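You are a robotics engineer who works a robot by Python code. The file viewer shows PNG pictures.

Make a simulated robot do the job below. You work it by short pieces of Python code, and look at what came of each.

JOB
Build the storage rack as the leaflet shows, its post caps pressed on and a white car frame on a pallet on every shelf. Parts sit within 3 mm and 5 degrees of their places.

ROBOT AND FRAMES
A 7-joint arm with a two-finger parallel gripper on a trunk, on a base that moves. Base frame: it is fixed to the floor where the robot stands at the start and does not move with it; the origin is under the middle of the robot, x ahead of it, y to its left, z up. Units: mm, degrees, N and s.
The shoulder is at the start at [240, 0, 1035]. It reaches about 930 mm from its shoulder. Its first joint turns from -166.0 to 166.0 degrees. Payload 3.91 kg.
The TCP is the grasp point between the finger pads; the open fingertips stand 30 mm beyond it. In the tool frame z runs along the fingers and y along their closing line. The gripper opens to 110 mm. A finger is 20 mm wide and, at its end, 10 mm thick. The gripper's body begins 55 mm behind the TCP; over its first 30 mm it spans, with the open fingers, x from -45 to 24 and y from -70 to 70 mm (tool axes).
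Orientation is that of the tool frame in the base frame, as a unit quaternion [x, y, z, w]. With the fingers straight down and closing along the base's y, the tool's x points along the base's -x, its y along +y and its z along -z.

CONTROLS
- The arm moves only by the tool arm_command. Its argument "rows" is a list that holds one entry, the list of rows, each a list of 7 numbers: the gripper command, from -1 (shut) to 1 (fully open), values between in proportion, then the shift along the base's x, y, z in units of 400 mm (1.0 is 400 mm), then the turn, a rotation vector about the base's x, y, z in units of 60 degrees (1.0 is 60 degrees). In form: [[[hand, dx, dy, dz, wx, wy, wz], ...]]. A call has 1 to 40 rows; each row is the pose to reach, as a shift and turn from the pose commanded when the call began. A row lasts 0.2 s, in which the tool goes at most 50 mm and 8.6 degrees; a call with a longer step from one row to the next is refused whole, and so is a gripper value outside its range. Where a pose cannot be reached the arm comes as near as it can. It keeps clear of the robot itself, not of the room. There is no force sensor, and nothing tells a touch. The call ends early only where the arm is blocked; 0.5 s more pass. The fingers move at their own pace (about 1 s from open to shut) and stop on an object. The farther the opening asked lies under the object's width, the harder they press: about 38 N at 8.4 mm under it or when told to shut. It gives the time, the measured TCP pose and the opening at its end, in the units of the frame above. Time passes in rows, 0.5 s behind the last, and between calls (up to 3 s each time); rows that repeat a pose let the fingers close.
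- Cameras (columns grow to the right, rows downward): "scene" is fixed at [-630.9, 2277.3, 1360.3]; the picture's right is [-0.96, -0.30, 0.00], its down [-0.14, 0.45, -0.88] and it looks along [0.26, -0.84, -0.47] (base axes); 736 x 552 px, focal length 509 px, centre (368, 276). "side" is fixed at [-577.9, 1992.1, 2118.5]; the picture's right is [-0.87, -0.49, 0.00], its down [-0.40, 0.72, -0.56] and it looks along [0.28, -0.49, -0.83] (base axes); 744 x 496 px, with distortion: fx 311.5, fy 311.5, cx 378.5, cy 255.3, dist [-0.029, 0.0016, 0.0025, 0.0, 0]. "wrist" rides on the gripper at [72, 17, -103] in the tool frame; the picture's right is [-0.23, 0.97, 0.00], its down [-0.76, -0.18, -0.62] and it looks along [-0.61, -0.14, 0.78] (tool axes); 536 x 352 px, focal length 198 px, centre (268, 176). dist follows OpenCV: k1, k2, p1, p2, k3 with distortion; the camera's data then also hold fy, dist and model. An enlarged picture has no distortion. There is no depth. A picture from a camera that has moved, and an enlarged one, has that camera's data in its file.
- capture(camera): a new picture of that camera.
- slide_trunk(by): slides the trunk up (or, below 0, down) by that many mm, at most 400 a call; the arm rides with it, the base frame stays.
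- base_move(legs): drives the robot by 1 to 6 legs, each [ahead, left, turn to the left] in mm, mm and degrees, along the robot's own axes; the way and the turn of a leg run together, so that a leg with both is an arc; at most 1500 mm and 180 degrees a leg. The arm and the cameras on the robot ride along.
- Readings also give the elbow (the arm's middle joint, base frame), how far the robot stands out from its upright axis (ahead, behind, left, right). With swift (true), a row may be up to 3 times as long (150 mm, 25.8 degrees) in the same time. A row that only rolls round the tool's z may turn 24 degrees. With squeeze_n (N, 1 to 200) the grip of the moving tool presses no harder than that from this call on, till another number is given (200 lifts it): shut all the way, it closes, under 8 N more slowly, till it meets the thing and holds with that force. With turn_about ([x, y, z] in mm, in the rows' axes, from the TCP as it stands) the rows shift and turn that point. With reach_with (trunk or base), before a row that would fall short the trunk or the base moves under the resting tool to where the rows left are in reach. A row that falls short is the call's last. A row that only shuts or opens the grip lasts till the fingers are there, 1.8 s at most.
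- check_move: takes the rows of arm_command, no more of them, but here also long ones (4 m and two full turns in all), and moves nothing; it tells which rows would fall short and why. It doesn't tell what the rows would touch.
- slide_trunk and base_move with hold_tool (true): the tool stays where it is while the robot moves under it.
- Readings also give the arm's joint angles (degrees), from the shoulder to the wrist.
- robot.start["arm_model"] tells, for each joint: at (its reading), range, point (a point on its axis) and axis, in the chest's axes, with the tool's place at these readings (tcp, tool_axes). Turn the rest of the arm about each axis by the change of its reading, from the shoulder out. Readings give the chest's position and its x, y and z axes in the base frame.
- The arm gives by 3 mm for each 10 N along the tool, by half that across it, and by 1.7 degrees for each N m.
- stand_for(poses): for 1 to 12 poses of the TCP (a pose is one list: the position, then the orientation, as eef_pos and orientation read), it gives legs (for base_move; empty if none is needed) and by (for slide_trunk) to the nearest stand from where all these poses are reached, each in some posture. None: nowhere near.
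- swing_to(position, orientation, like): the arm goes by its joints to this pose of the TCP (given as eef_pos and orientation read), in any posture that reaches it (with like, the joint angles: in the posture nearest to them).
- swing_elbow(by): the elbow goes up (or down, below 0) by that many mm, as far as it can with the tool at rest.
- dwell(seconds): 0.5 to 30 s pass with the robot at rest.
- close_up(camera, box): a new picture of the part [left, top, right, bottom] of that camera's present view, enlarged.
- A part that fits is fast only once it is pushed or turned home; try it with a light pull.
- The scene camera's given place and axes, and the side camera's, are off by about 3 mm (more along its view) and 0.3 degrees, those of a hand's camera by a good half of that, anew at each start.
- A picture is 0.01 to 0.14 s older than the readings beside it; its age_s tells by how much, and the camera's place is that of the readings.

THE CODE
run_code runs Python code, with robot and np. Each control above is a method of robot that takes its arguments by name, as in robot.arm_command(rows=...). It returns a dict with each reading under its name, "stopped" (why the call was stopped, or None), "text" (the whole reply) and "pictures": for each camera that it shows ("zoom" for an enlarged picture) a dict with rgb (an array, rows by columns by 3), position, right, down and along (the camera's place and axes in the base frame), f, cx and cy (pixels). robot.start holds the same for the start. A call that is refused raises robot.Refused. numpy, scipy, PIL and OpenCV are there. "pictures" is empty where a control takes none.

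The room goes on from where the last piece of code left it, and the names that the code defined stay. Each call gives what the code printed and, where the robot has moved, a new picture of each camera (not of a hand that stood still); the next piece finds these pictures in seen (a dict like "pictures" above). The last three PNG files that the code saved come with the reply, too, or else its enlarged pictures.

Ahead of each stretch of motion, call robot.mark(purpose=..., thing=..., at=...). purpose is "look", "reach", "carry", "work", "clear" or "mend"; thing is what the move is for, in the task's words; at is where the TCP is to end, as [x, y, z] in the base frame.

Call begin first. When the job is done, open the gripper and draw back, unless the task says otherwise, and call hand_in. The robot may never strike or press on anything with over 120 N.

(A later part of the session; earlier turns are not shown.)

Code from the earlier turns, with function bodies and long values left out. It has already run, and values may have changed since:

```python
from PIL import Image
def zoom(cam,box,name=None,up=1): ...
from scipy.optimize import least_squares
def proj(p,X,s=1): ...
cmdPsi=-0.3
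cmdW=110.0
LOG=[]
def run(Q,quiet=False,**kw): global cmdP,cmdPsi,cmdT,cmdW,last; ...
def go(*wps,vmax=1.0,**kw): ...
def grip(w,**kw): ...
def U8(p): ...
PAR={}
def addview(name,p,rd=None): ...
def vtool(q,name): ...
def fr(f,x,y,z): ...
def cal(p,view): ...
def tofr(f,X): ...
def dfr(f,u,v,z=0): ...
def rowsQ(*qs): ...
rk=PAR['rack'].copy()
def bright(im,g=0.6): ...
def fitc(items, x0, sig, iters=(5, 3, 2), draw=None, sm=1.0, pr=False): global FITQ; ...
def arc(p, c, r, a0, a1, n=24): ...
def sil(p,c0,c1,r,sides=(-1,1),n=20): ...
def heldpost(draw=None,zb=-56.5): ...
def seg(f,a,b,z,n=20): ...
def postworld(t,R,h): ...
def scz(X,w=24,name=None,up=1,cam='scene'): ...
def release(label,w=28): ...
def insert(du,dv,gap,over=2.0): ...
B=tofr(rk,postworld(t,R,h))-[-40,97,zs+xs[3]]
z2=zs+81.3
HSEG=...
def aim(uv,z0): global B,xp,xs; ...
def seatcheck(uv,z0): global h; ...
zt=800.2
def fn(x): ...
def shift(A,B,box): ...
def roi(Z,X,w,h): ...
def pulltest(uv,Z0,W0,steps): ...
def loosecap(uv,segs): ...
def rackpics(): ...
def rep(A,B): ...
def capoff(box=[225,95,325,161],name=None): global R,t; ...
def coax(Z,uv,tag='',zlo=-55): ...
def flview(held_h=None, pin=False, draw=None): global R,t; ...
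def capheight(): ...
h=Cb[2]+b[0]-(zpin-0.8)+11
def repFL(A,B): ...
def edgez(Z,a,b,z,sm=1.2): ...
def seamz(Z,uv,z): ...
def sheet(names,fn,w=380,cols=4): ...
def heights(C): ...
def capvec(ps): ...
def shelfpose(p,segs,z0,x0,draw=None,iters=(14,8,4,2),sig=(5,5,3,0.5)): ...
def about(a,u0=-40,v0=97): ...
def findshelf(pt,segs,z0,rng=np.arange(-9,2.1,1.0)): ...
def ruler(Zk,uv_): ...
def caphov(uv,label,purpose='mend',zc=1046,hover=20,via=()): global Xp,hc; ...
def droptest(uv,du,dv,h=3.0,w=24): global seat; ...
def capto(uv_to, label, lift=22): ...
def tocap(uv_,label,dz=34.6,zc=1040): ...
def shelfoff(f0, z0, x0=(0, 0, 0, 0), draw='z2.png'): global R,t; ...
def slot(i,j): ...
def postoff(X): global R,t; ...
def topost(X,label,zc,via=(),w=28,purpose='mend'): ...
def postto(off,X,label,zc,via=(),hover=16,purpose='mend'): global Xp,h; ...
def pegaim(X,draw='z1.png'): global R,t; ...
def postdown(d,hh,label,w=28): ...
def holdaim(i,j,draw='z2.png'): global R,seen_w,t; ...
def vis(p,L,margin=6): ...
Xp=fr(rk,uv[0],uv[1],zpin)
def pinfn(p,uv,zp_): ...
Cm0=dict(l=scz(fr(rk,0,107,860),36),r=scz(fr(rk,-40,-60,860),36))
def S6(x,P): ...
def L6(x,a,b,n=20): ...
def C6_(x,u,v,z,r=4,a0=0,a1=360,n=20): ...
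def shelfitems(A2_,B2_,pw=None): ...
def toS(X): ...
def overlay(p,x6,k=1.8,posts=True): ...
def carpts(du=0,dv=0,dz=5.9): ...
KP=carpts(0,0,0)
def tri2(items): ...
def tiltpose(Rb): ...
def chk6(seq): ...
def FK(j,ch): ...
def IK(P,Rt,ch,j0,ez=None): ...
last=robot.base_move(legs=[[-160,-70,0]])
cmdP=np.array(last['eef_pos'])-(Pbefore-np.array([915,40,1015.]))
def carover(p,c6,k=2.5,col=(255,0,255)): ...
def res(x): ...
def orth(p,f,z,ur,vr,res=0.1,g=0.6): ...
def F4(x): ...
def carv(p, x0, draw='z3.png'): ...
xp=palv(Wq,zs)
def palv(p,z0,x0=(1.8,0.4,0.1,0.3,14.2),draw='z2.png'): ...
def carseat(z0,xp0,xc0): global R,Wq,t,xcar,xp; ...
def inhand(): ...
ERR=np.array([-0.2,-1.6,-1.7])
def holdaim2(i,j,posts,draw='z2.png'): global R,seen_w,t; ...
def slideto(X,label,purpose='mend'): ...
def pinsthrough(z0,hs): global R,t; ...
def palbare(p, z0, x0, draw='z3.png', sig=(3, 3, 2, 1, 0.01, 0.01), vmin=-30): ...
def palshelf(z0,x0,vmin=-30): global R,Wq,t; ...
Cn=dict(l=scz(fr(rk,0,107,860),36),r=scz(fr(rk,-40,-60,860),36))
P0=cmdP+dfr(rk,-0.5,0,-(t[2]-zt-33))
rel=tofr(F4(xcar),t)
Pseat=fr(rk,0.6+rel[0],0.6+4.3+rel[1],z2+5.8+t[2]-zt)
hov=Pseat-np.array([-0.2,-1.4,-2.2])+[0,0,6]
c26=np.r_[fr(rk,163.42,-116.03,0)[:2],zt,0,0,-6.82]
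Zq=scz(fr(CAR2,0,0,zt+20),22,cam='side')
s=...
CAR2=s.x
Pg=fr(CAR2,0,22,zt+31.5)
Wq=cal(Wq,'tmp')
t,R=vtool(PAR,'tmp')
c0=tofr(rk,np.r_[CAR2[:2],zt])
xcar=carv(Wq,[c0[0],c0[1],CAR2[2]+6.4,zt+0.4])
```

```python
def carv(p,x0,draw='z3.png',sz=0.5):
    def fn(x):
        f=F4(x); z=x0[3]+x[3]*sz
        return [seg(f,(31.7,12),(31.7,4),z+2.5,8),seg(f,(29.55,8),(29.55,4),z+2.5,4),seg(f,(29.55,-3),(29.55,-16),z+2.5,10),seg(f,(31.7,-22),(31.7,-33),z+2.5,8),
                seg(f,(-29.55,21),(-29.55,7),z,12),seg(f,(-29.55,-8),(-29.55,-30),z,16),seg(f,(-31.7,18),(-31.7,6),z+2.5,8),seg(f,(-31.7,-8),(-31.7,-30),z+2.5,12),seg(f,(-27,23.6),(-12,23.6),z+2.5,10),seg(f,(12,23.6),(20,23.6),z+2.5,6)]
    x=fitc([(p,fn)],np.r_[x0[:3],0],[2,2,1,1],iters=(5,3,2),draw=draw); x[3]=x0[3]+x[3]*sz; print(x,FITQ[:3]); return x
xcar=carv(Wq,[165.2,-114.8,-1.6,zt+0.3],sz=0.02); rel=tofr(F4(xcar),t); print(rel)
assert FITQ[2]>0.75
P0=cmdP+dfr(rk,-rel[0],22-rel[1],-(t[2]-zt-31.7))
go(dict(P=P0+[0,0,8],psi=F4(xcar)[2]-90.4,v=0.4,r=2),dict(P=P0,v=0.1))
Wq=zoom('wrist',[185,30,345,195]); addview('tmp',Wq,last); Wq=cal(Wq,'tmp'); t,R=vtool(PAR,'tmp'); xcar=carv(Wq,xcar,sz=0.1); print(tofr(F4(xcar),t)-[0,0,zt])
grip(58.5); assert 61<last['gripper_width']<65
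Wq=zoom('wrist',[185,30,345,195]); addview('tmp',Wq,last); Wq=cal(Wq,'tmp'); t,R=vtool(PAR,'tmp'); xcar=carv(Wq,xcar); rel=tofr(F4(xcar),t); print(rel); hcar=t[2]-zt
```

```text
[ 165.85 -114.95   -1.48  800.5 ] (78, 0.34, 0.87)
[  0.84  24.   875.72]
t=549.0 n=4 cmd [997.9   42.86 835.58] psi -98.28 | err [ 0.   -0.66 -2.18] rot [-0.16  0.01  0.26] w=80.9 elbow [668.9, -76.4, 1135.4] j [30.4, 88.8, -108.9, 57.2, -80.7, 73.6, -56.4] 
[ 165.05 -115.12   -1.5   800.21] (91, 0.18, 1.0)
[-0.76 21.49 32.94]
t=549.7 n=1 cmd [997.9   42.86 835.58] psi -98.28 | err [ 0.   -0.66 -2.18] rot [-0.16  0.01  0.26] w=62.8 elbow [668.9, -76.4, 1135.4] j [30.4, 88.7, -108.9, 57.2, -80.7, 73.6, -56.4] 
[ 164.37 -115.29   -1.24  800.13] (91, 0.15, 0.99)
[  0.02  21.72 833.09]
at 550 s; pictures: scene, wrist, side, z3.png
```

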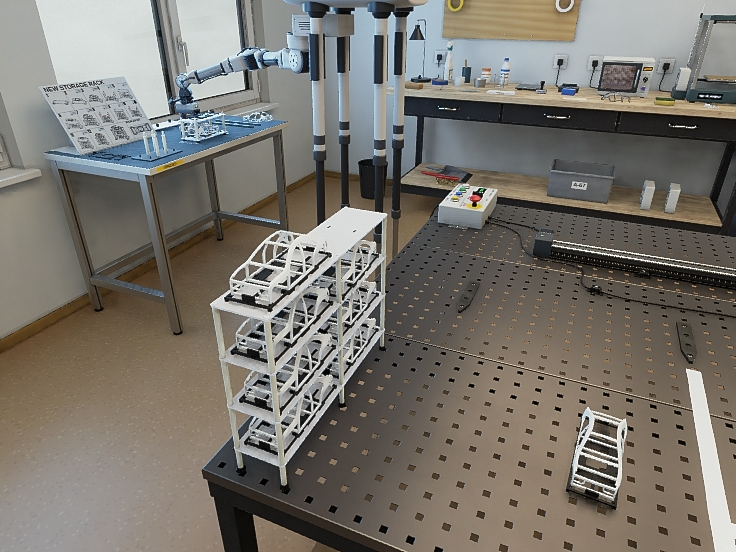

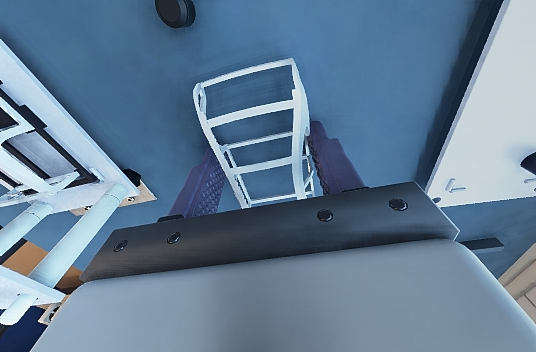

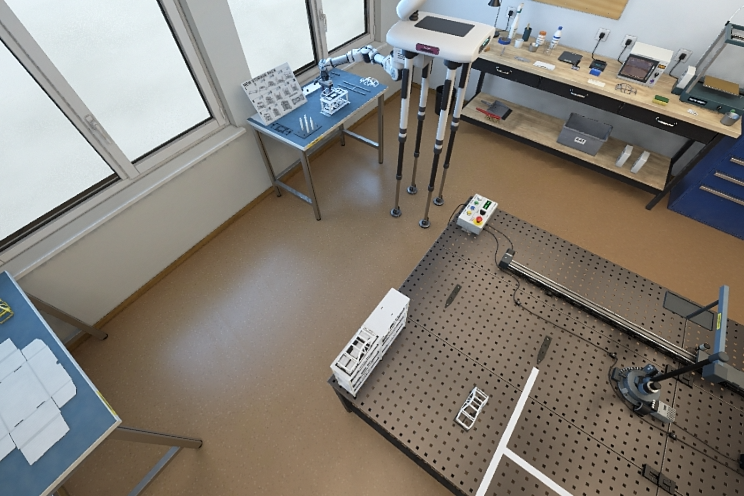

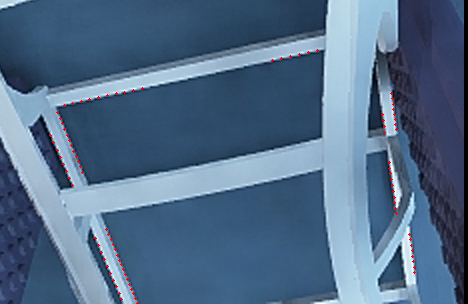

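```python
Pseat=fr(rk,0.6+rel[0],0.6+4.3+rel[1],z2+5.8+hcar); hov=Pseat-np.array([-0.2,-1.4,-2.0])+[0,0,6]
robot.mark(purpose='mend',thing='white car frame, back on its pallet on the middle shelf',at=list(map(float,Pseat)))
yaw0=xcar[2]
go(dict(P=cmdP+[0,0,18],v=0.2)); assert last['gripper_width']>61.5
go(dict(P=np.r_[cmdP[:2],962],v=0.6,r=25),dict(P=np.r_[hov[:2],964],psi=cmdPsi-yaw0,v=0.6,r=12),dict(P=hov+[0,0,4],v=0.3,r=1),dict(P=hov,v=0.07)); assert last['gripper_width']>61.5
def carseat(z0,xp0,xc0):
    global Wq,t,R,xp,xcar
    Wq=zoom('wrist',[185,30,345,195]); addview('tmp',Wq,last); Wq=cal(Wq,'tmp'); t,R=vtool(PAR,'tmp')
    def fn(x):
        f=F4(x); z=z0+5.8+0.3*x[3]
        return [seg(f,(-32.9,53),(-32.9,68),z,12),seg(f,(12,79.3),(27,79.3),z,10),seg(f,(-26,79.3),(-12,79.3),z,10),
                seg(f,(-14.33,13),(-14.33,23),z-2.8,10),seg(f,(-14.33,-11),(-14.33,-20),z-2.8,10),seg(f,(14.33,13),(14.33,23),z,10),seg(f,(14.33,-11),(14.33,-20),z,10)]
    xp=fitc([(Wq,fn)],np.r_[xp0[:3],0],[2,2,1,1],iters=(6,3,2),draw='z2.png',pr=True); xp[3]*=0.3
    xcar=carv(Wq,xc0); e=np.array([xcar[0]-xp[0],xcar[1]-xp[1]-4.3,xcar[2]-xp[2],xcar[3]-z0-5.8-xp[3]])
    print('car - seat: u %.2f v %.2f yaw %.2f height %.2f'%tuple(e)); return e
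e=carseat(z2,[0.9,0.6,0],inhand())
```

```text
t=550.5 n=2 cmd [997.9   42.86 853.58] psi -98.28 | err [ 0.   -1.46 -1.28] rot [-0.16  0.01  0.26] w=62.8 elbow [668.4, -77.7, 1148.1] j [31.0, 90.3, -108.2, 58.4, -80.0, 74.8, -56.1] 
t=553.7 n=14 cmd [848.46 180.96 943.3 ] psi -97.05 | err [-1.06 -1.16 -4.5 ] rot [0.01 0.16 0.24] w=62.8 elbow [645.1, -104.7, 1232.1] j [37.0, 103.7, -103.0, 100.4, -78.3, 75.1, -23.2] 
[ 0.    0.58 -0.01 -2.69] (65, 0.18, 0.91, array([0.15, 0.11, 0.13, 2.08]))
[  0.25   4.67  -0.03 906.53] (91, 0.18, 0.99)
car - seat: u 0.25 v -0.22 yaw -0.02 height 4.93
at 554 s; pictures: scene, wrist, side, z2.png, z3.png
```

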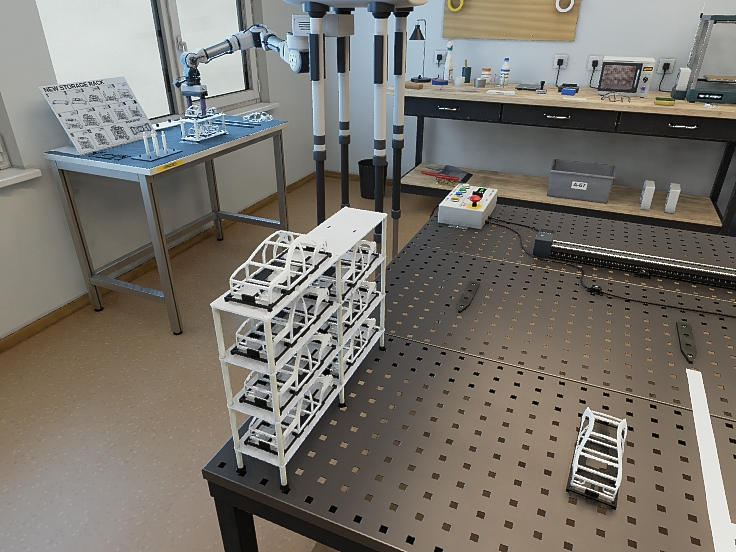

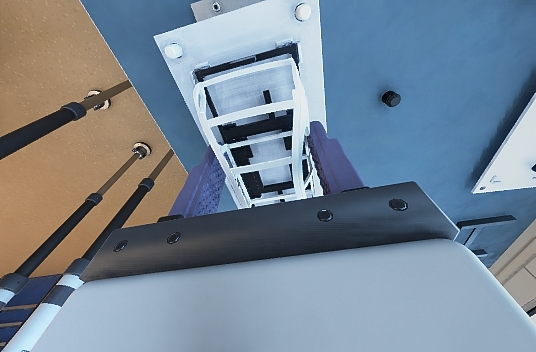

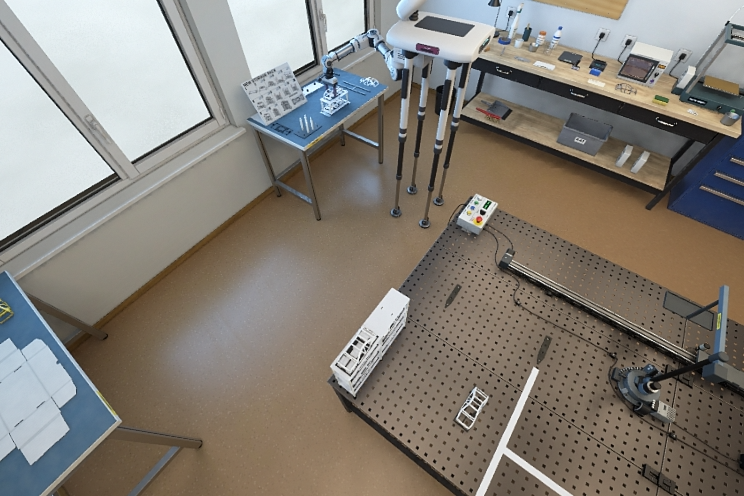

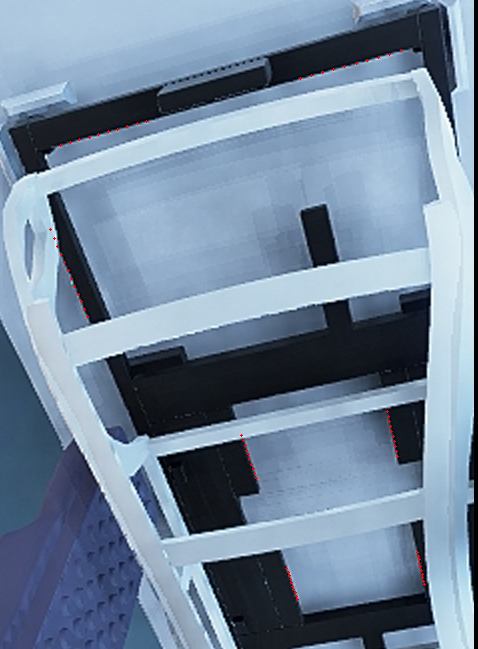

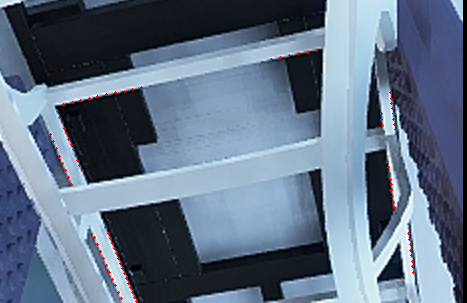

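```python
P1=cmdP+dfr(rk,-0.2,0.1,0)
run(rowsQ(*[(P1+[0,0,-z],cmdW) for z in(1.2,2.6,4.0,5.4)]))
e=carseat(z2,xp,inhand())
Cn=dict(l=scz(fr(rk,0,107,860),36),r=scz(fr(rk,-40,-60,860),36))
Image.fromarray(bright(np.vstack([np.hstack([U8(C_['l'])[20:170,200:600],U8(C_['r'])[30:180,100:500]]) for C_ in(Cm0,Cn)]),0.8)).resize((1600,600)).save('z1.png')
```

```text
t=554.7 n=4 cmd [848.27 181.08 937.9 ] psi -97.05 | err [ 0.63 -1.98 -0.8 ] rot [-0.08  0.09  0.4 ] w=62.8 elbow [644.5, -103.3, 1229.9] j [36.9, 103.4, -103.4, 100.4, -78.8, 74.8, -23.1] 
[0.95 0.66 0.19 0.61] (67, 0.19, 0.88, array([0.13, 0.1 , 0.13, 1.78]))
[  0.96   4.69   0.15 903.91] (91, 0.17, 0.99)
car - seat: u 0.01 v -0.26 yaw -0.04 height 1.32
at 555 s; pictures: scene, wrist, side, z2.png, z3.png, z1.png
```

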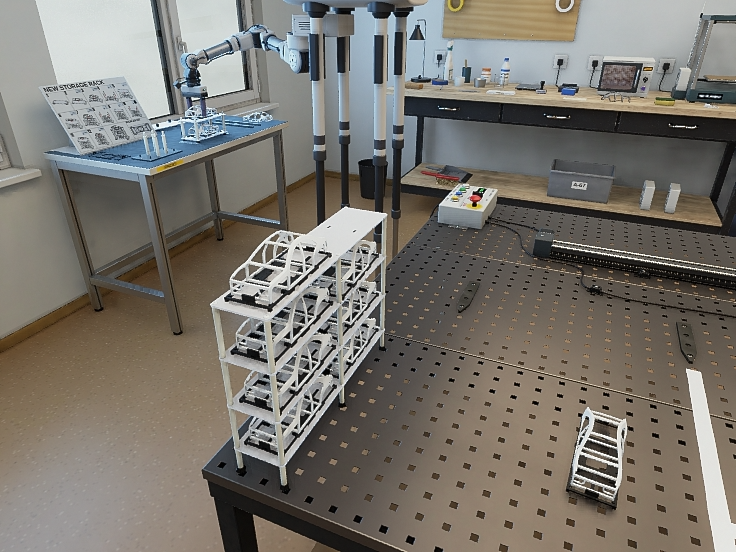

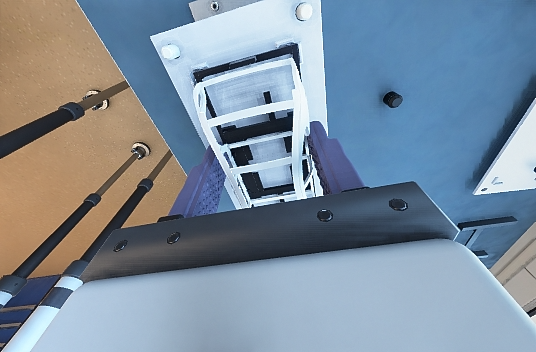

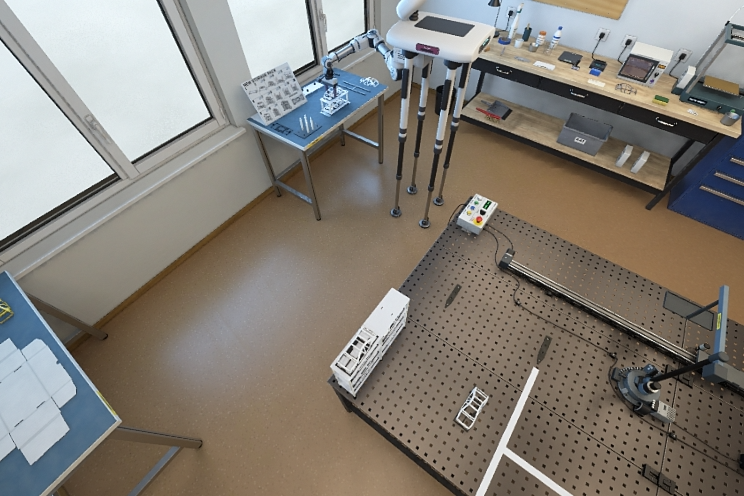

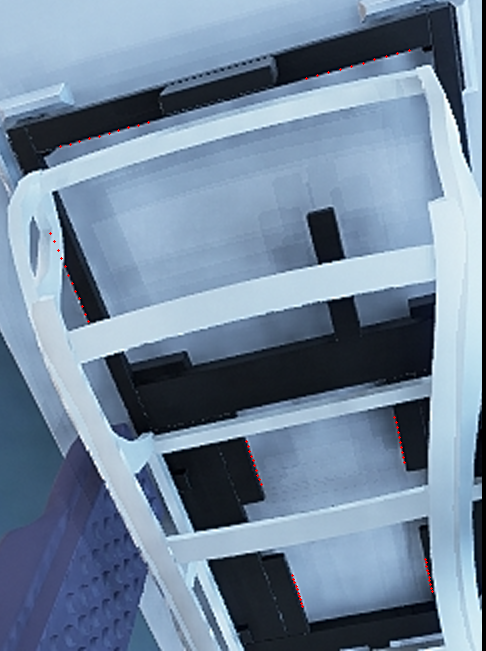

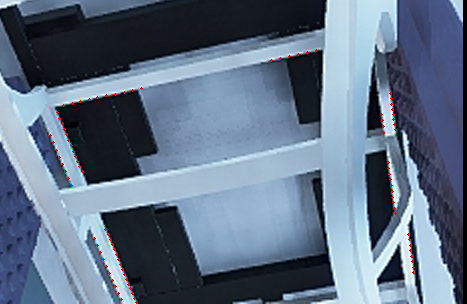

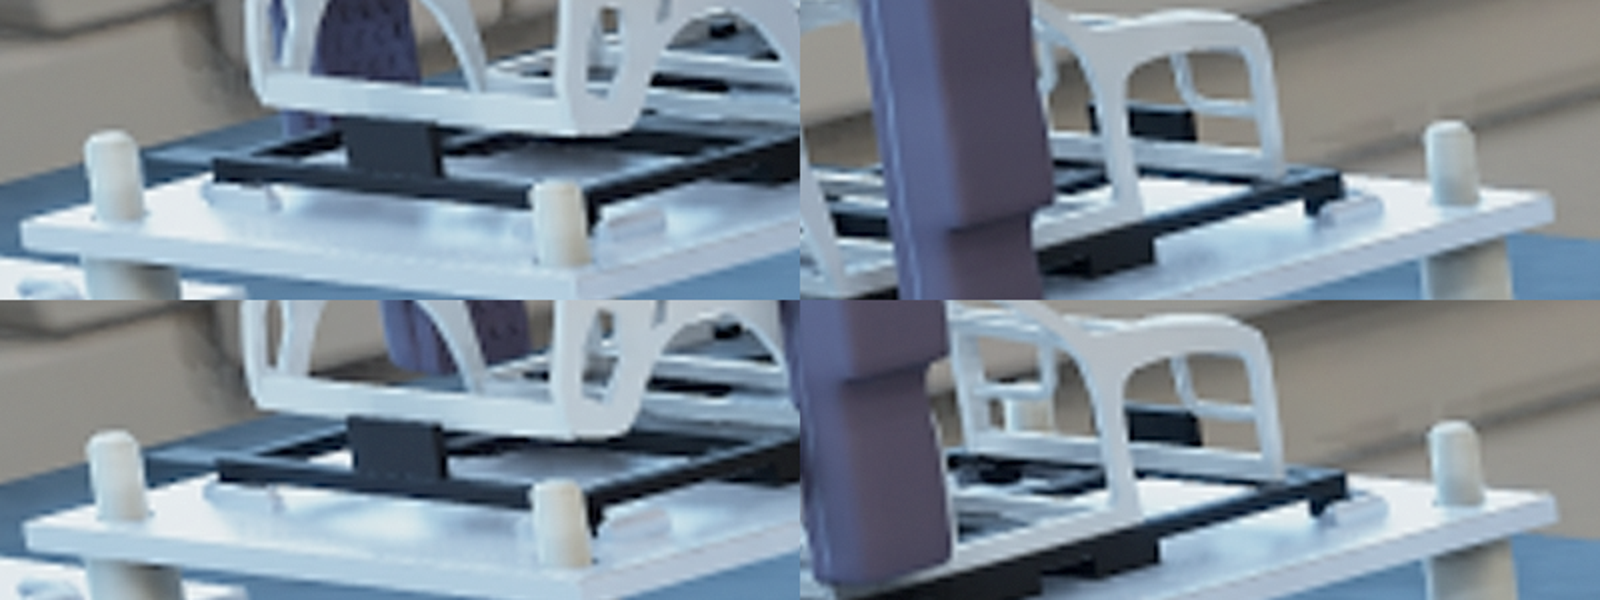

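```python
def postto(off,X,label,zc,via=(),hover=16,purpose='carry'):
    global h,Xp
    P0=cmdP+np.r_[off[:2]*0.8,0]
    run(rowsQ((P0,cmdW),(P0,0))); assert 10<last['gripper_width']<14.5
    h=heldpost(zb=off[2]); Xp=X+[0,0,10.2]; hov=Xp+dfr(rk,-h[1],h[0],hover-h[2])-ERR
    robot.mark(purpose=purpose,thing=label,at=[float(X[0]),float(X[1]),float(X[2]-h[2])])
    go(dict(P=cmdP+[0,0,13],v=0.2,r=2),*(via or [dict(P=np.r_[cmdP[:2],zc],r=15,v=0.8)]),dict(P=np.r_[hov[:2],max(zc,hov[2]+8)],r=12),dict(P=hov+[0,0,5],v=0.5,r=2),dict(P=hov,v=0.06))
    assert 10<last['gripper_width']<14.5
    h=heldpost(None,h[2])
robot.mark(purpose='clear',thing='white car frame',at=[float(cmdP[0]),float(cmdP[1]),990.0]); grip(80)
e=carseat(z2,xp,xcar)
off=topost(slot(1,1),'post',945,via=[dict(P=cmdP+[0,0,20],v=0.4,r=5),dict(P=np.r_[cmdP[:2],992],r=15,v=0.8),dict(P=np.array([868,340,992.]),r=40,w=50)],purpose='reach')
up=lambda z:[dict(P=np.r_[cmdP[:2],900],r=25,v=0.7),dict(P=np.array([cmdP[0],335,z]),r=40)]
postto(off,fr(rk,40,-97,z2),'post, onto the middle shelf at the back right',1020,via=up(1020))
aim((40,-97),z2)
```

```text
t=555.5 n=1 cmd [848.27 181.08 937.9 ] psi -97.05 | err [-0.37 -1.58 -2.  ] rot [-0.24  0.1   0.32] w=79.8 elbow [644.5, -103.3, 1229.9] j [36.8, 103.3, -103.5, 100.4, -78.9, 74.8, -23.1] 
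[1.07 0.44 0.11 1.52] (68, 0.17, 0.87, array([0.14, 0.1 , 0.13, 1.93]))
[  1.01   4.37   0.02 903.97] (89, 0.18, 1.0)
car - seat: u -0.06 v -0.36 yaw -0.09 height 1.11
t=558.7 n=14 cmd [875.98 473.36 862.7 ] psi -96.40 | err [ 0.42 -0.26 -3.4 ] rot [-0.01 -0.16  0.16] w=28.6 elbow [691.0, 171.7, 1147.3] j [-9.6, 90.6, -107.5, 56.6, -79.8, 75.9, -19.1] 
[876.6  471.87 803.46] (86, 0.18, 0.98, array([0.06, 0.13, 0.2 ]))
   post - tcp [  0.04  -0.69 -55.85]
t=559.5 n=2 cmd [876.01 472.81 862.7 ] psi -96.40 | err [ 0.19 -1.31 -1.6 ] rot [-0.01 -0.16  0.24] w=12.1 elbow [694.9, 171.9, 1152.5] j [-9.4, 90.6, -107.5, 56.8, -79.9, 75.8, -19.1] 
[ -0.4   -0.23 -55.74  -0.03   0.09] (67, 0.14, 0.99, array([0.29, 0.1 , 0.71, 0.22, 0.11]))
t=563.1 n=16 cmd [873.99  53.5  980.25] psi -96.40 | err [-1.49 -1.7  -1.75] rot [-0.01 -0.16  0.24] w=12.1 elbow [593.5, -168.3, 1241.2] j [50.3, 105.4, -99.6, 96.8, -75.8, 78.9, -40.2] 
[ -0.47  -0.17 -55.59  -0.06   0.06] (65, 0.17, 0.98, array([0.31, 0.11, 0.75, 0.23, 0.1 ]))
[-0.85  0.52  0.12  1.51] (60, 0.18, 1.0, array([0.29, 0.18, 0.21, 0.28]))
[-0.8   1.08] (36, 0.85, 0.53, array([0.04, 0.04]))
post [-0.43 -0.17 24.71] vs pin [ 0.37 -1.25] vs edges [ 0.42 -0.69]
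at 563 s; pictures: scene, wrist, side, z2.png, z3.png
```

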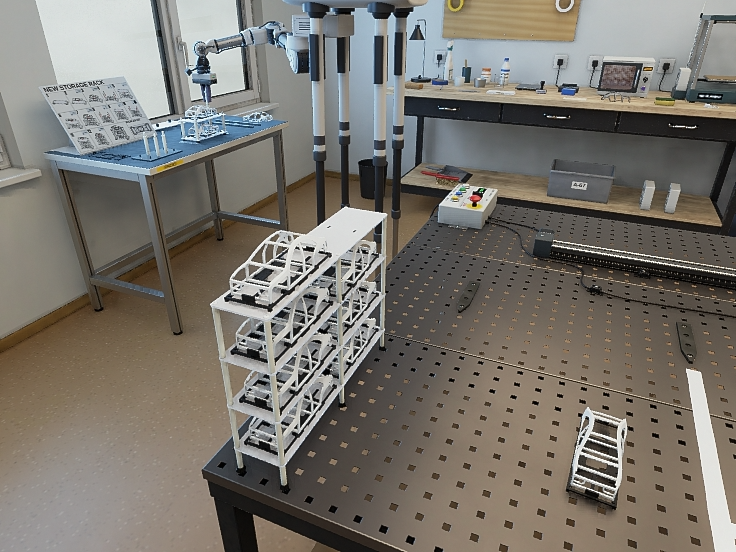

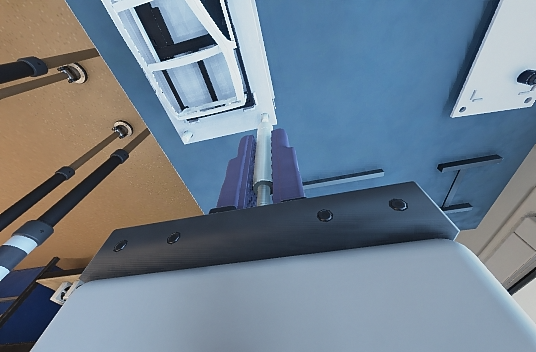

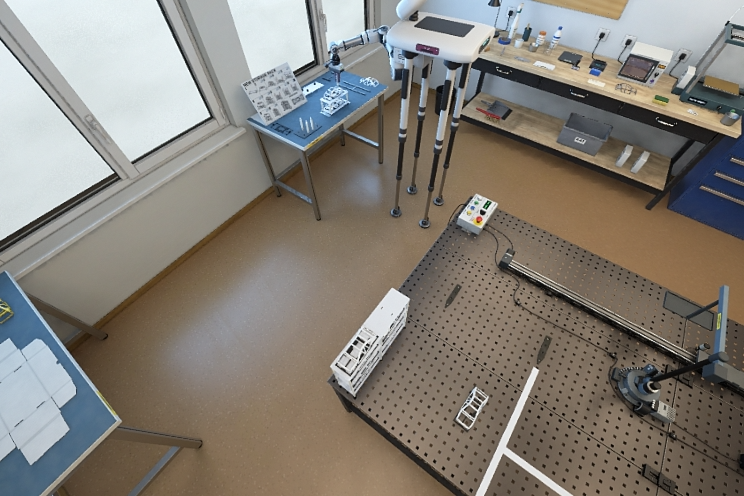

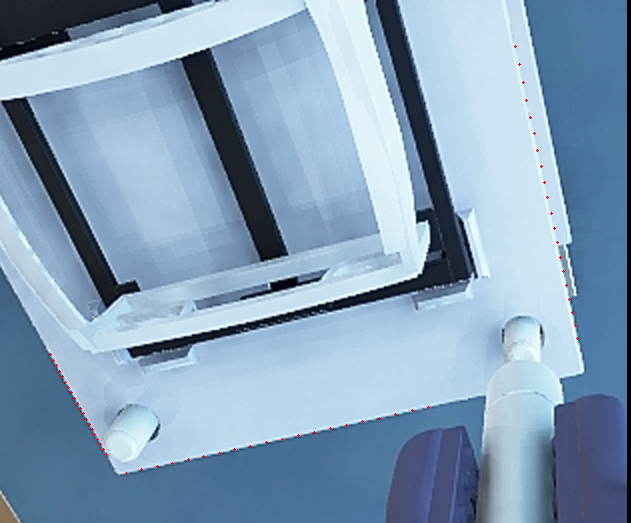

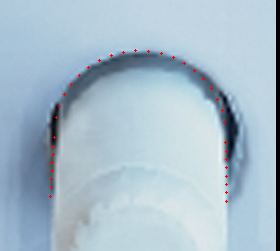

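```python
insert(-0.4,0.65,B[2],over=1.5); seatcheck((40,-97),z2); release('post')
off=topost(slot(-1,1),'post',945,via=[dict(P=np.r_[cmdP[:2],1030],r=10,v=0.8),dict(P=np.array([845,300,1025.]),r=60)],purpose='reach')
postto(off,fr(rk,-40,-97,z2),'post, onto the middle shelf at the front right',1020,via=up(1020))
aim((-40,-97),z2)
```

```text
t=564.3 n=5 cmd [873.67  54.19 953.04] psi -96.40 | err [-0.47 -1.29 -2.44] rot [-0.01 -0.16  0.24] w=12.1 elbow [598.0, -167.2, 1231.2] j [49.8, 103.5, -101.7, 96.9, -77.9, 77.0, -39.6] 
[ -0.46  -0.11 -55.68  -0.03   0.04] (63, 0.21, 0.83, array([0.31, 0.1 , 0.74, 0.23, 0.12]))
[-0.12  0.79  0.16 -0.13] (57, 0.17, 0.95, array([0.28, 0.2 , 0.22, 0.24]))
   post - seat [ 0.04  0.16 -0.91]
t=565.2 n=1 cmd [873.67  54.19 953.04] psi -96.40 | err [-0.87 -1.29 -2.54] rot [-0.01 -0.16  0.16] w=28.1 elbow [598.0, -167.2, 1231.2] j [49.8, 103.5, -101.7, 97.1, -77.9, 77.0, -39.5] 
t=569.0 n=17 cmd [821.68 479.5  862.7 ] psi -96.40 | err [ 0.52 -1.   -1.9 ] rot [-0.01 -0.16  0.16] w=28.1 elbow [698.2, 150.6, 1165.9] j [-6.8, 93.3, -109.3, 70.5, -80.3, 73.1, -8.7] 
[821.97 478.06 804.76] (84, 0.19, 0.99, array([0.06, 0.14, 0.21]))
   post - tcp [ -0.22  -0.66 -55.77]
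t=569.8 n=2 cmd [821.51 478.98 862.7 ] psi -96.40 | err [ 0.59 -0.48 -1.6 ] rot [-0.01 -0.16  0.16] w=12.2 elbow [698.2, 150.6, 1165.9] j [-6.7, 93.3, -109.3, 70.5, -80.3, 73.1, -8.7] 
[  0.51  -0.16 -55.72  -0.14   0.05] (66, 0.18, 0.98, array([0.32, 0.11, 0.78, 0.24, 0.12]))
t=573.4 n=16 cmd [794.52  63.34 980.23] psi -96.40 | err [ 1.18 -0.54 -3.03] rot [-0.01 -0.16  0.16] w=12.1 elbow [553.3, -200.3, 1243.2] j [58.5, 105.0, -95.7, 113.9, -78.6, 78.9, -30.4] 
[  0.52  -0.16 -55.75  -0.11   0.1 ] (65, 0.27, 0.92, array([0.32, 0.11, 0.77, 0.24, 0.11]))
[-0.13 -0.05  0.18 -0.06] (53, 0.16, 1.0, array([0.25, 0.14, 0.2 , 0.22]))
[-0.29  0.26] (32, 0.41, 0.78, array([0.03, 0.07]))
post [ 1.18  0.7  25.25] vs pin [1.47 0.44] vs edges [1.31 0.76]
at 573 s; pictures: scene, wrist, side, z2.png, z3.png
```

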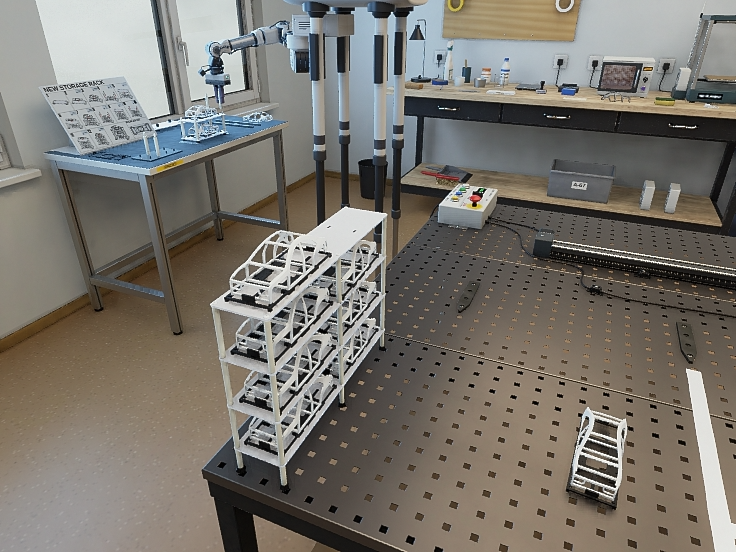

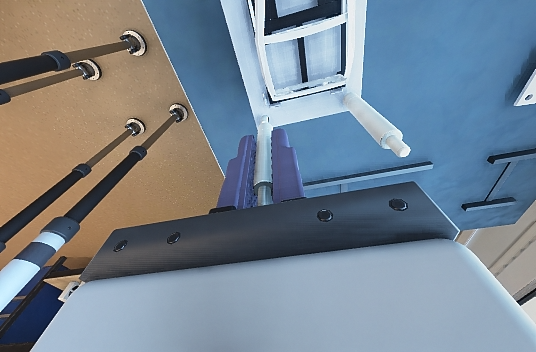

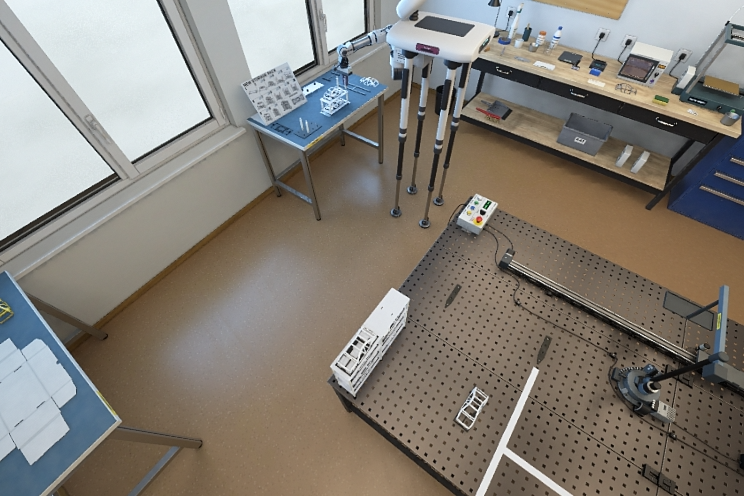

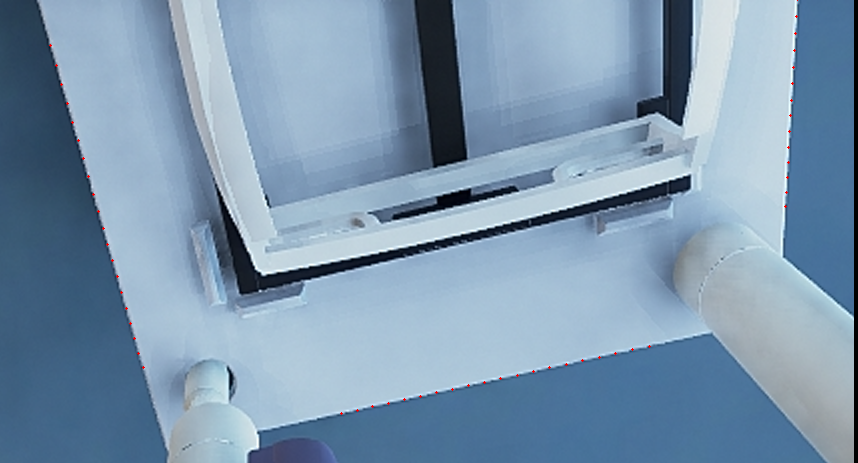

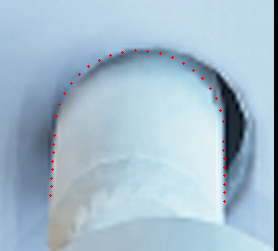

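```python
insert(-1.45,-0.65,B[2],over=1.5); seatcheck((-40,-97),z2); release('post')
off=topost(slot(1,2),'post',945,via=[dict(P=np.r_[cmdP[:2],1030],r=10,v=0.8),dict(P=np.array([840,300,1020.]),r=60)],purpose='reach')
postto(off,fr(rk,40,97,z2),'post, onto the middle shelf at the back left',992,via=up(992))
aim((40,97),z2)
```

```text
t=574.6 n=5 cmd [793.01  62.85 952.48] psi -96.40 | err [-0.41 -1.05 -0.48] rot [-0.01 -0.16  0.16] w=12.1 elbow [557.9, -198.4, 1235.8] j [58.2, 103.3, -98.5, 114.5, -81.4, 76.9, -29.7] 
[  0.54  -0.15 -55.83  -0.09   0.09] (64, 0.23, 0.97, array([0.32, 0.11, 0.76, 0.23, 0.12]))
[-0.29  0.99  0.08  0.47] (54, 0.12, 1.0, array([0.2 , 0.12, 0.16, 0.16]))
   post - seat [-0.83 -0.95 -0.74]
t=575.5 n=1 cmd [793.01  62.85 952.48] psi -96.40 | err [-0.51 -1.15 -1.48] rot [-0.01 -0.16  0.16] w=28.0 elbow [555.9, -203.4, 1231.2] j [58.3, 103.2, -98.6, 114.6, -81.5, 76.9, -29.6] 
t=579.6 n=18 cmd [881.04 518.17 862.7 ] psi -96.40 | err [ 0.16 -2.77 -0.8 ] rot [-0.01 -0.16  0.16] w=28.0 elbow [671.4, 228.2, 1132.6] j [-19.0, 88.0, -105.3, 41.9, -80.1, 78.4, -23.7] 
[881.31 515.83 804.93] (86, 0.18, 0.99, array([0.06, 0.13, 0.2 ]))
   post - tcp [ -0.19   0.9  -56.92]
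t=580.5 n=2 cmd [880.89 518.88 862.7 ] psi -96.40 | err [-0.09 -2.88 -1.  ] rot [-0.01 -0.16  0.16] w=12.2 elbow [674.1, 226.2, 1131.7] j [-19.2, 88.0, -105.2, 41.7, -80.1, 78.4, -23.8] 
[ -0.19  -0.25 -56.77  -0.01   0.15] (69, 0.15, 0.96, array([0.3 , 0.1 , 0.73, 0.22, 0.11]))
t=583.2 n=12 cmd [895.67 246.5  981.28] psi -96.40 | err [-1.37 -1.5  -0.88] rot [-0.01 -0.16  0.24] w=12.2 elbow [676.2, -39.5, 1226.8] j [25.2, 102.7, -99.3, 85.7, -76.8, 81.9, -25.5] 
[ -0.27  -0.19 -56.54  -0.09   0.09] (69, 0.22, 0.94, array([0.33, 0.11, 0.81, 0.24, 0.11]))
[2.72 1.73 0.08 5.45] (59, 0.17, 1.0, array([0.28, 0.11, 0.15, 0.23]))
[2.01 1.22] (8, 0.79, 0.5, array([0.07, 0.09]))
post [ 0.02 -0.35 22.26] vs pin [-1.99 -1.57] vs edges [-2.7  -2.08]
at 583 s; pictures: scene, wrist, side, z2.png, z3.png
```

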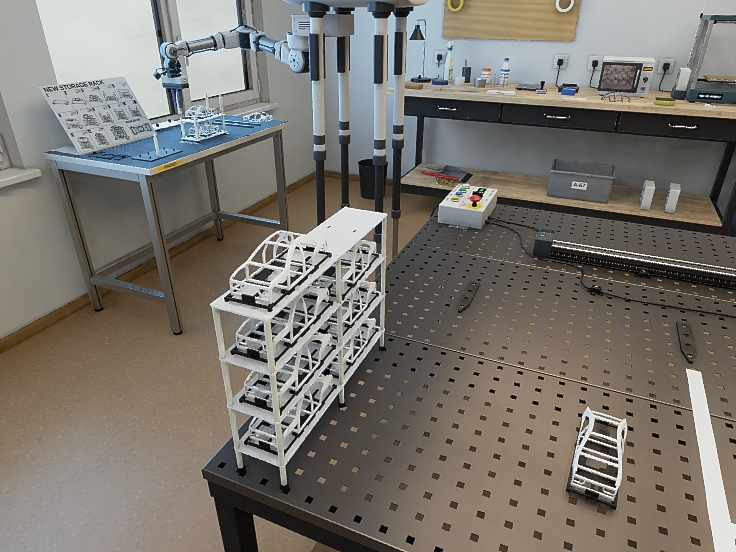

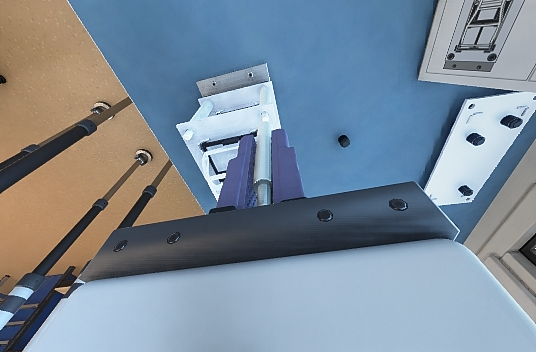

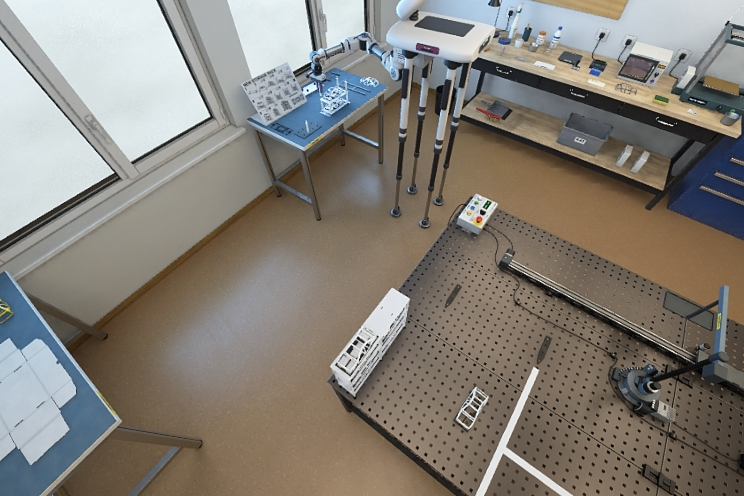

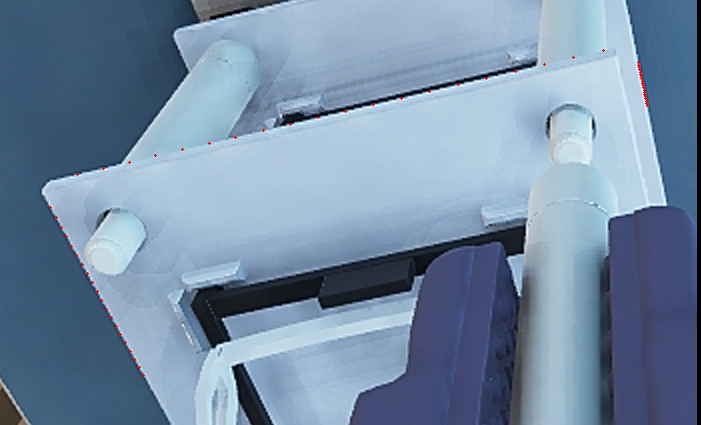

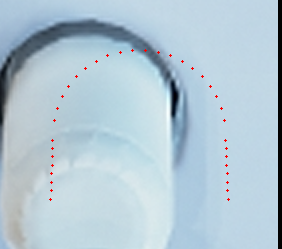

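```python
def aim2(uv,z0,g=(0,0)):
    global B,t,R
    Wp=zoom('wrist',[245,105,285,135]); addview('tmp',Wp,last); t,R=vtool(PAR,'tmp'); p=cal(Wp,'tmp')
    segs,box=HSEG[uv]; W=cal(zoom('wrist',box),'tmp')
    def fn(x):
        f=F4(x); return [seg(f,s[0],s[1],z0+x[3]+(s[2] if len(s)>2 else 0)) for s in segs]
    xs=fitc([(W,fn)],[g[0],g[1],0.1,0.4],[1,1,0.2,0.3],iters=(4,3,2),draw='z2.png',pr=True); zp_=z0+xs[3]+10.7
    fnp=lambda x:[arc(p,fr(rk,uv[0]+x[0],uv[1]+x[1],zp_),2.35,-80,80,24),arc(p,fr(rk,uv[0]+x[0],uv[1]+x[1],zp_-1.6),3.45,-50,50,12)]+sil(p,fr(rk,uv[0]+x[0],uv[1]+x[1],zp_-8),fr(rk,uv[0]+x[0],uv[1]+x[1],zp_-3),3.5,n=10)
    best=max(((fitc([(p,fnp)],xs[:2]+[0,dv],[3,3],iters=(7,4,2),sm=1.5),FITQ[0]*FITQ[2]) for dv in(-0.8,-0.4,0,0.4,0.8)),key=lambda a:a[1])[0]
    xp=fitc([(p,fnp)],best,[3,3],iters=(3,2),sm=1.5,draw='z3.png',pr=True)
    B=tofr(rk,postworld(t,R,h))-[uv[0],uv[1],z0+xs[3]]; print('post',B,'vs pin',B[:2]-xp,'vs edges',B[:2]-xs[:2]); return B[:2]-xp
dq=aim2((40,97),z2)
```

```text
[-0.41  0.01  0.09  0.07] (59, 0.18, 1.0, array([0.25, 0.12, 0.13, 0.25]))
[-0.42  0.11] (47, 0.39, 0.77, array([0.02, 0.04]))
post [ 0.02 -0.35 27.65] vs pin [ 0.44 -0.46] vs edges [ 0.43 -0.36]
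at 583 s; pictures: z2.png, z3.png
```

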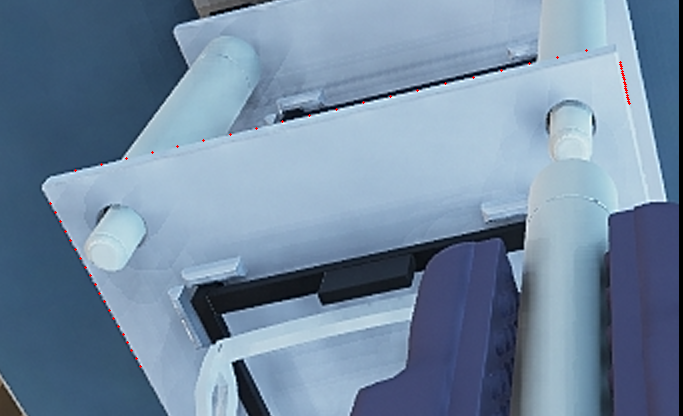

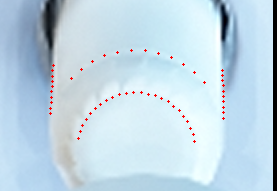

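```python
insert(-0.44,0.42,B[2]-0.4,over=1.0)
h=heldpost(None,h[2]); zf=last['eef_pos'][2]+h[2]-z2; print('foot above seat',zf); assert zf<1.2
release('post')
off=topost(slot(-1,2),'post',940,via=[dict(P=cmdP+dfr(rk,0,50,2),r=20,v=0.7)],purpose='reach')
postto(off,fr(rk,-40,97,z2),'post, onto the middle shelf at the front left',992,via=up(992))
dq=aim2((-40,97),z2)
```

```text
t=584.5 n=5 cmd [895.28 246.96 952.02] psi -96.40 | err [-0.98  0.34  1.18] rot [-0.18 -0.31  0.16] w=12.2 elbow [678.4, -38.7, 1213.7] j [24.7, 100.6, -101.3, 85.9, -78.8, 79.8, -24.9] 
[ -0.22  -0.17 -56.69  -0.04   0.06] (70, 0.18, 0.94, array([0.31, 0.1 , 0.75, 0.22, 0.1 ]))
foot above seat -0.09733742589003214
t=585.3 n=1 cmd [895.28 246.96 952.02] psi -96.40 | err [-0.68 -1.86 -0.12] rot [-0.18 -0.31  0.16] w=28.3 elbow [678.0, -39.7, 1214.7] j [24.8, 100.5, -101.4, 86.0, -78.9, 79.6, -24.8] 
t=588.1 n=12 cmd [826.75 524.31 862.7 ] psi -96.40 | err [ 0.15 -1.41 -2.6 ] rot [-0.18 -0.31  0.16] w=28.3 elbow [688.7, 201.9, 1141.9] j [-14.3, 89.9, -105.6, 59.1, -82.3, 76.7, -11.4] 
[827.11 522.34 804.59] (86, 0.18, 0.99, array([0.06, 0.14, 0.21]))
   post - tcp [  0.11  -0.56 -56.12]
t=589.0 n=2 cmd [826.84 523.86 862.7 ] psi -96.40 | err [-0.04 -0.76 -2.4 ] rot [-0.18 -0.31  0.16] w=12.5 elbow [684.1, 200.8, 1142.2] j [-14.3, 89.9, -105.6, 59.1, -82.3, 76.7, -11.4] 
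[  0.5   -0.24 -55.69  -0.09   0.24] (64, 0.16, 0.98, array([0.39, 0.13, 0.96, 0.29, 0.14]))
t=591.7 n=12 cmd [816.24 256.11 980.2 ] psi -96.40 | err [-0.14 -0.01 -4.9 ] rot [-0.25 -0.07  0.24] w=12.4 elbow [660.0, -63.8, 1244.0] j [29.8, 104.8, -98.4, 102.4, -77.1, 79.2, -13.7] 
[  0.45  -0.19 -55.61  -0.1    0.17] (66, 0.2, 0.91, array([0.31, 0.11, 0.76, 0.23, 0.1 ]))
[-0.76 -0.35  0.1  -0.38] (80, 0.2, 1.0, array([0.16, 0.11, 0.09, 0.19]))
[-0.64 -0.05] (46, 0.26, 0.76, array([0.02, 0.03]))
post [-0.1   0.77 23.88] vs pin [0.54 0.82] vs edges [0.66 1.12]
at 592 s; pictures: scene, wrist, side, z2.png, z3.png
```

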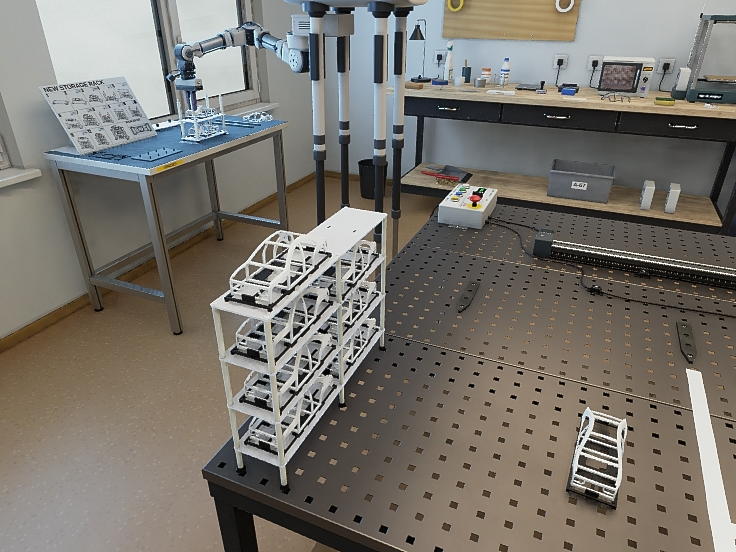

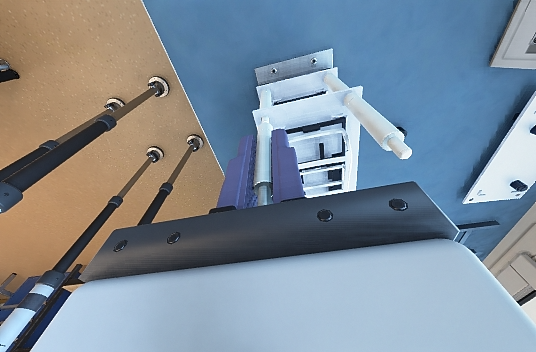

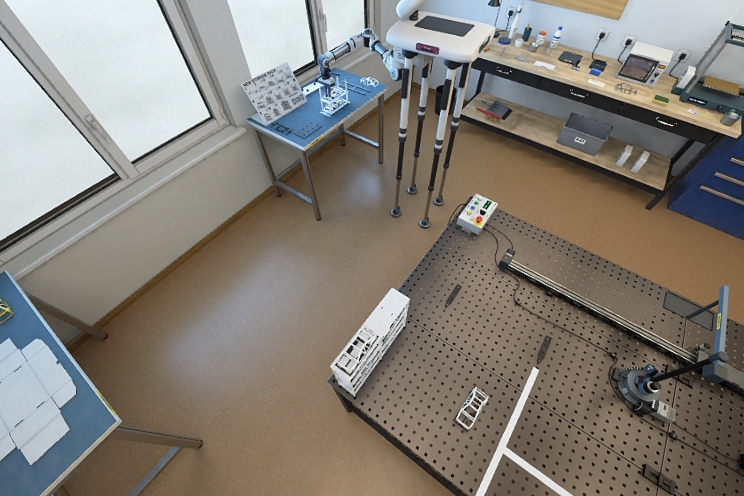

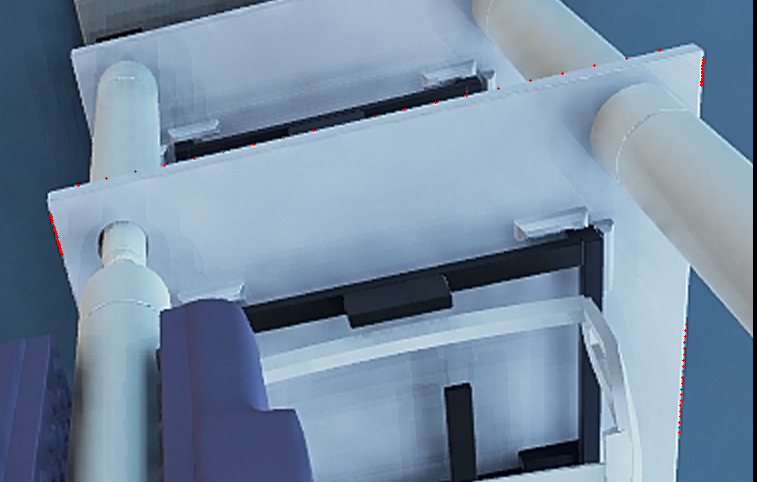

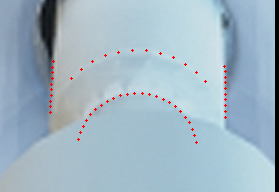

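```python
insert(-0.55,-0.9,B[2]+0.4,over=1.0)
h=heldpost(None,h[2]); zf=last['eef_pos'][2]+h[2]-z2; print('foot above seat',zf); assert zf<1.2
release('post')
robot.mark(purpose='reach',thing='top shelf',at=[1181.0,61.0,837.0])
go(dict(P=np.r_[cmdP[:2],1042],r=15,v=0.8),dict(P=np.array([850,0,1045.]),psi=-100,w=110))
Cu=dict(l=scz(fr(rk,0,107,930),36),r=scz(fr(rk,-20,-80,930),36))
print('seams',[seamz(Cu['l'],(40,97),z2+12),seamz(Cu['l'],(-40,97),z2+12),seamz(Cu['r'],(-40,-97),z2+12)])
Image.fromarray(bright(np.hstack([U8(Cu['l']),U8(Cu['r'])]),0.8)).save('z1.png')
Pb_=np.array(last['eef_pos'])-cmdP
last=robot.base_move(legs=[[154,73,0]]); print(last['text']); cmdP=np.array(last['eef_pos'])-np.array([-0.4,-1.6,-2.2])
```

```text
t=593.0 n=5 cmd [815.59 255.28 953.92] psi -96.40 | err [-0.69 -2.48 -1.12] rot [-0.25 -0.07  0.24] w=12.4 elbow [666.3, -65.3, 1229.8] j [29.7, 103.2, -100.5, 103.1, -79.4, 77.3, -13.0] 
[  0.5   -0.17 -55.59  -0.14   0.15] (65, 0.16, 0.97, array([0.32, 0.11, 0.78, 0.24, 0.1 ]))
foot above seat 0.6048602472712901
t=593.8 n=1 cmd [815.59 255.28 953.92] psi -96.40 | err [-0.29 -1.48 -3.52] rot [-0.25 -0.07  0.24] w=28.0 elbow [666.3, -65.3, 1229.8] j [29.7, 103.1, -100.6, 103.1, -79.5, 77.2, -13.0] 
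t=596.3 n=10 cmd [ 850.    0. 1045.] psi -100.00 | err [ 0.2 -1.3 -2.8] rot [-0.01 -0.16  0.51] w=109.8 elbow [547.6, -198.3, 1258.3] j [59.4, 106.9, -91.2, 99.3, -73.7, 86.2, -41.6] 
seams [0.5, 0.6, 0.3]
time_s: 598.1
eef_pos: [1003.7, 67.2, 1040.2]
orientation: [0.764, 0.645, 0.0, 0.002]
gripper_width: 109.8
joint angles: [59.4, 107.0, -91.2, 99.3, -73.7, 86.2, -41.5]
elbow: [703.6, -135.9, 1261.0]
trunk travel left (down, up): [-671.0, 12.0]
robot x, y, heading: [254.9, 148.8, -0.7]
stands out: [818.0, 340.0, 340.0, 354.0]
chest position: [397.5, 149.5, 1155.4]
chest axes: [[1.0, -0.0067, -0.0004], [0.0067, 1.0, 0.0], [0.0004, 0.0, 1.0]]
at 598 s; pictures: scene, wrist, side, z1.png
```

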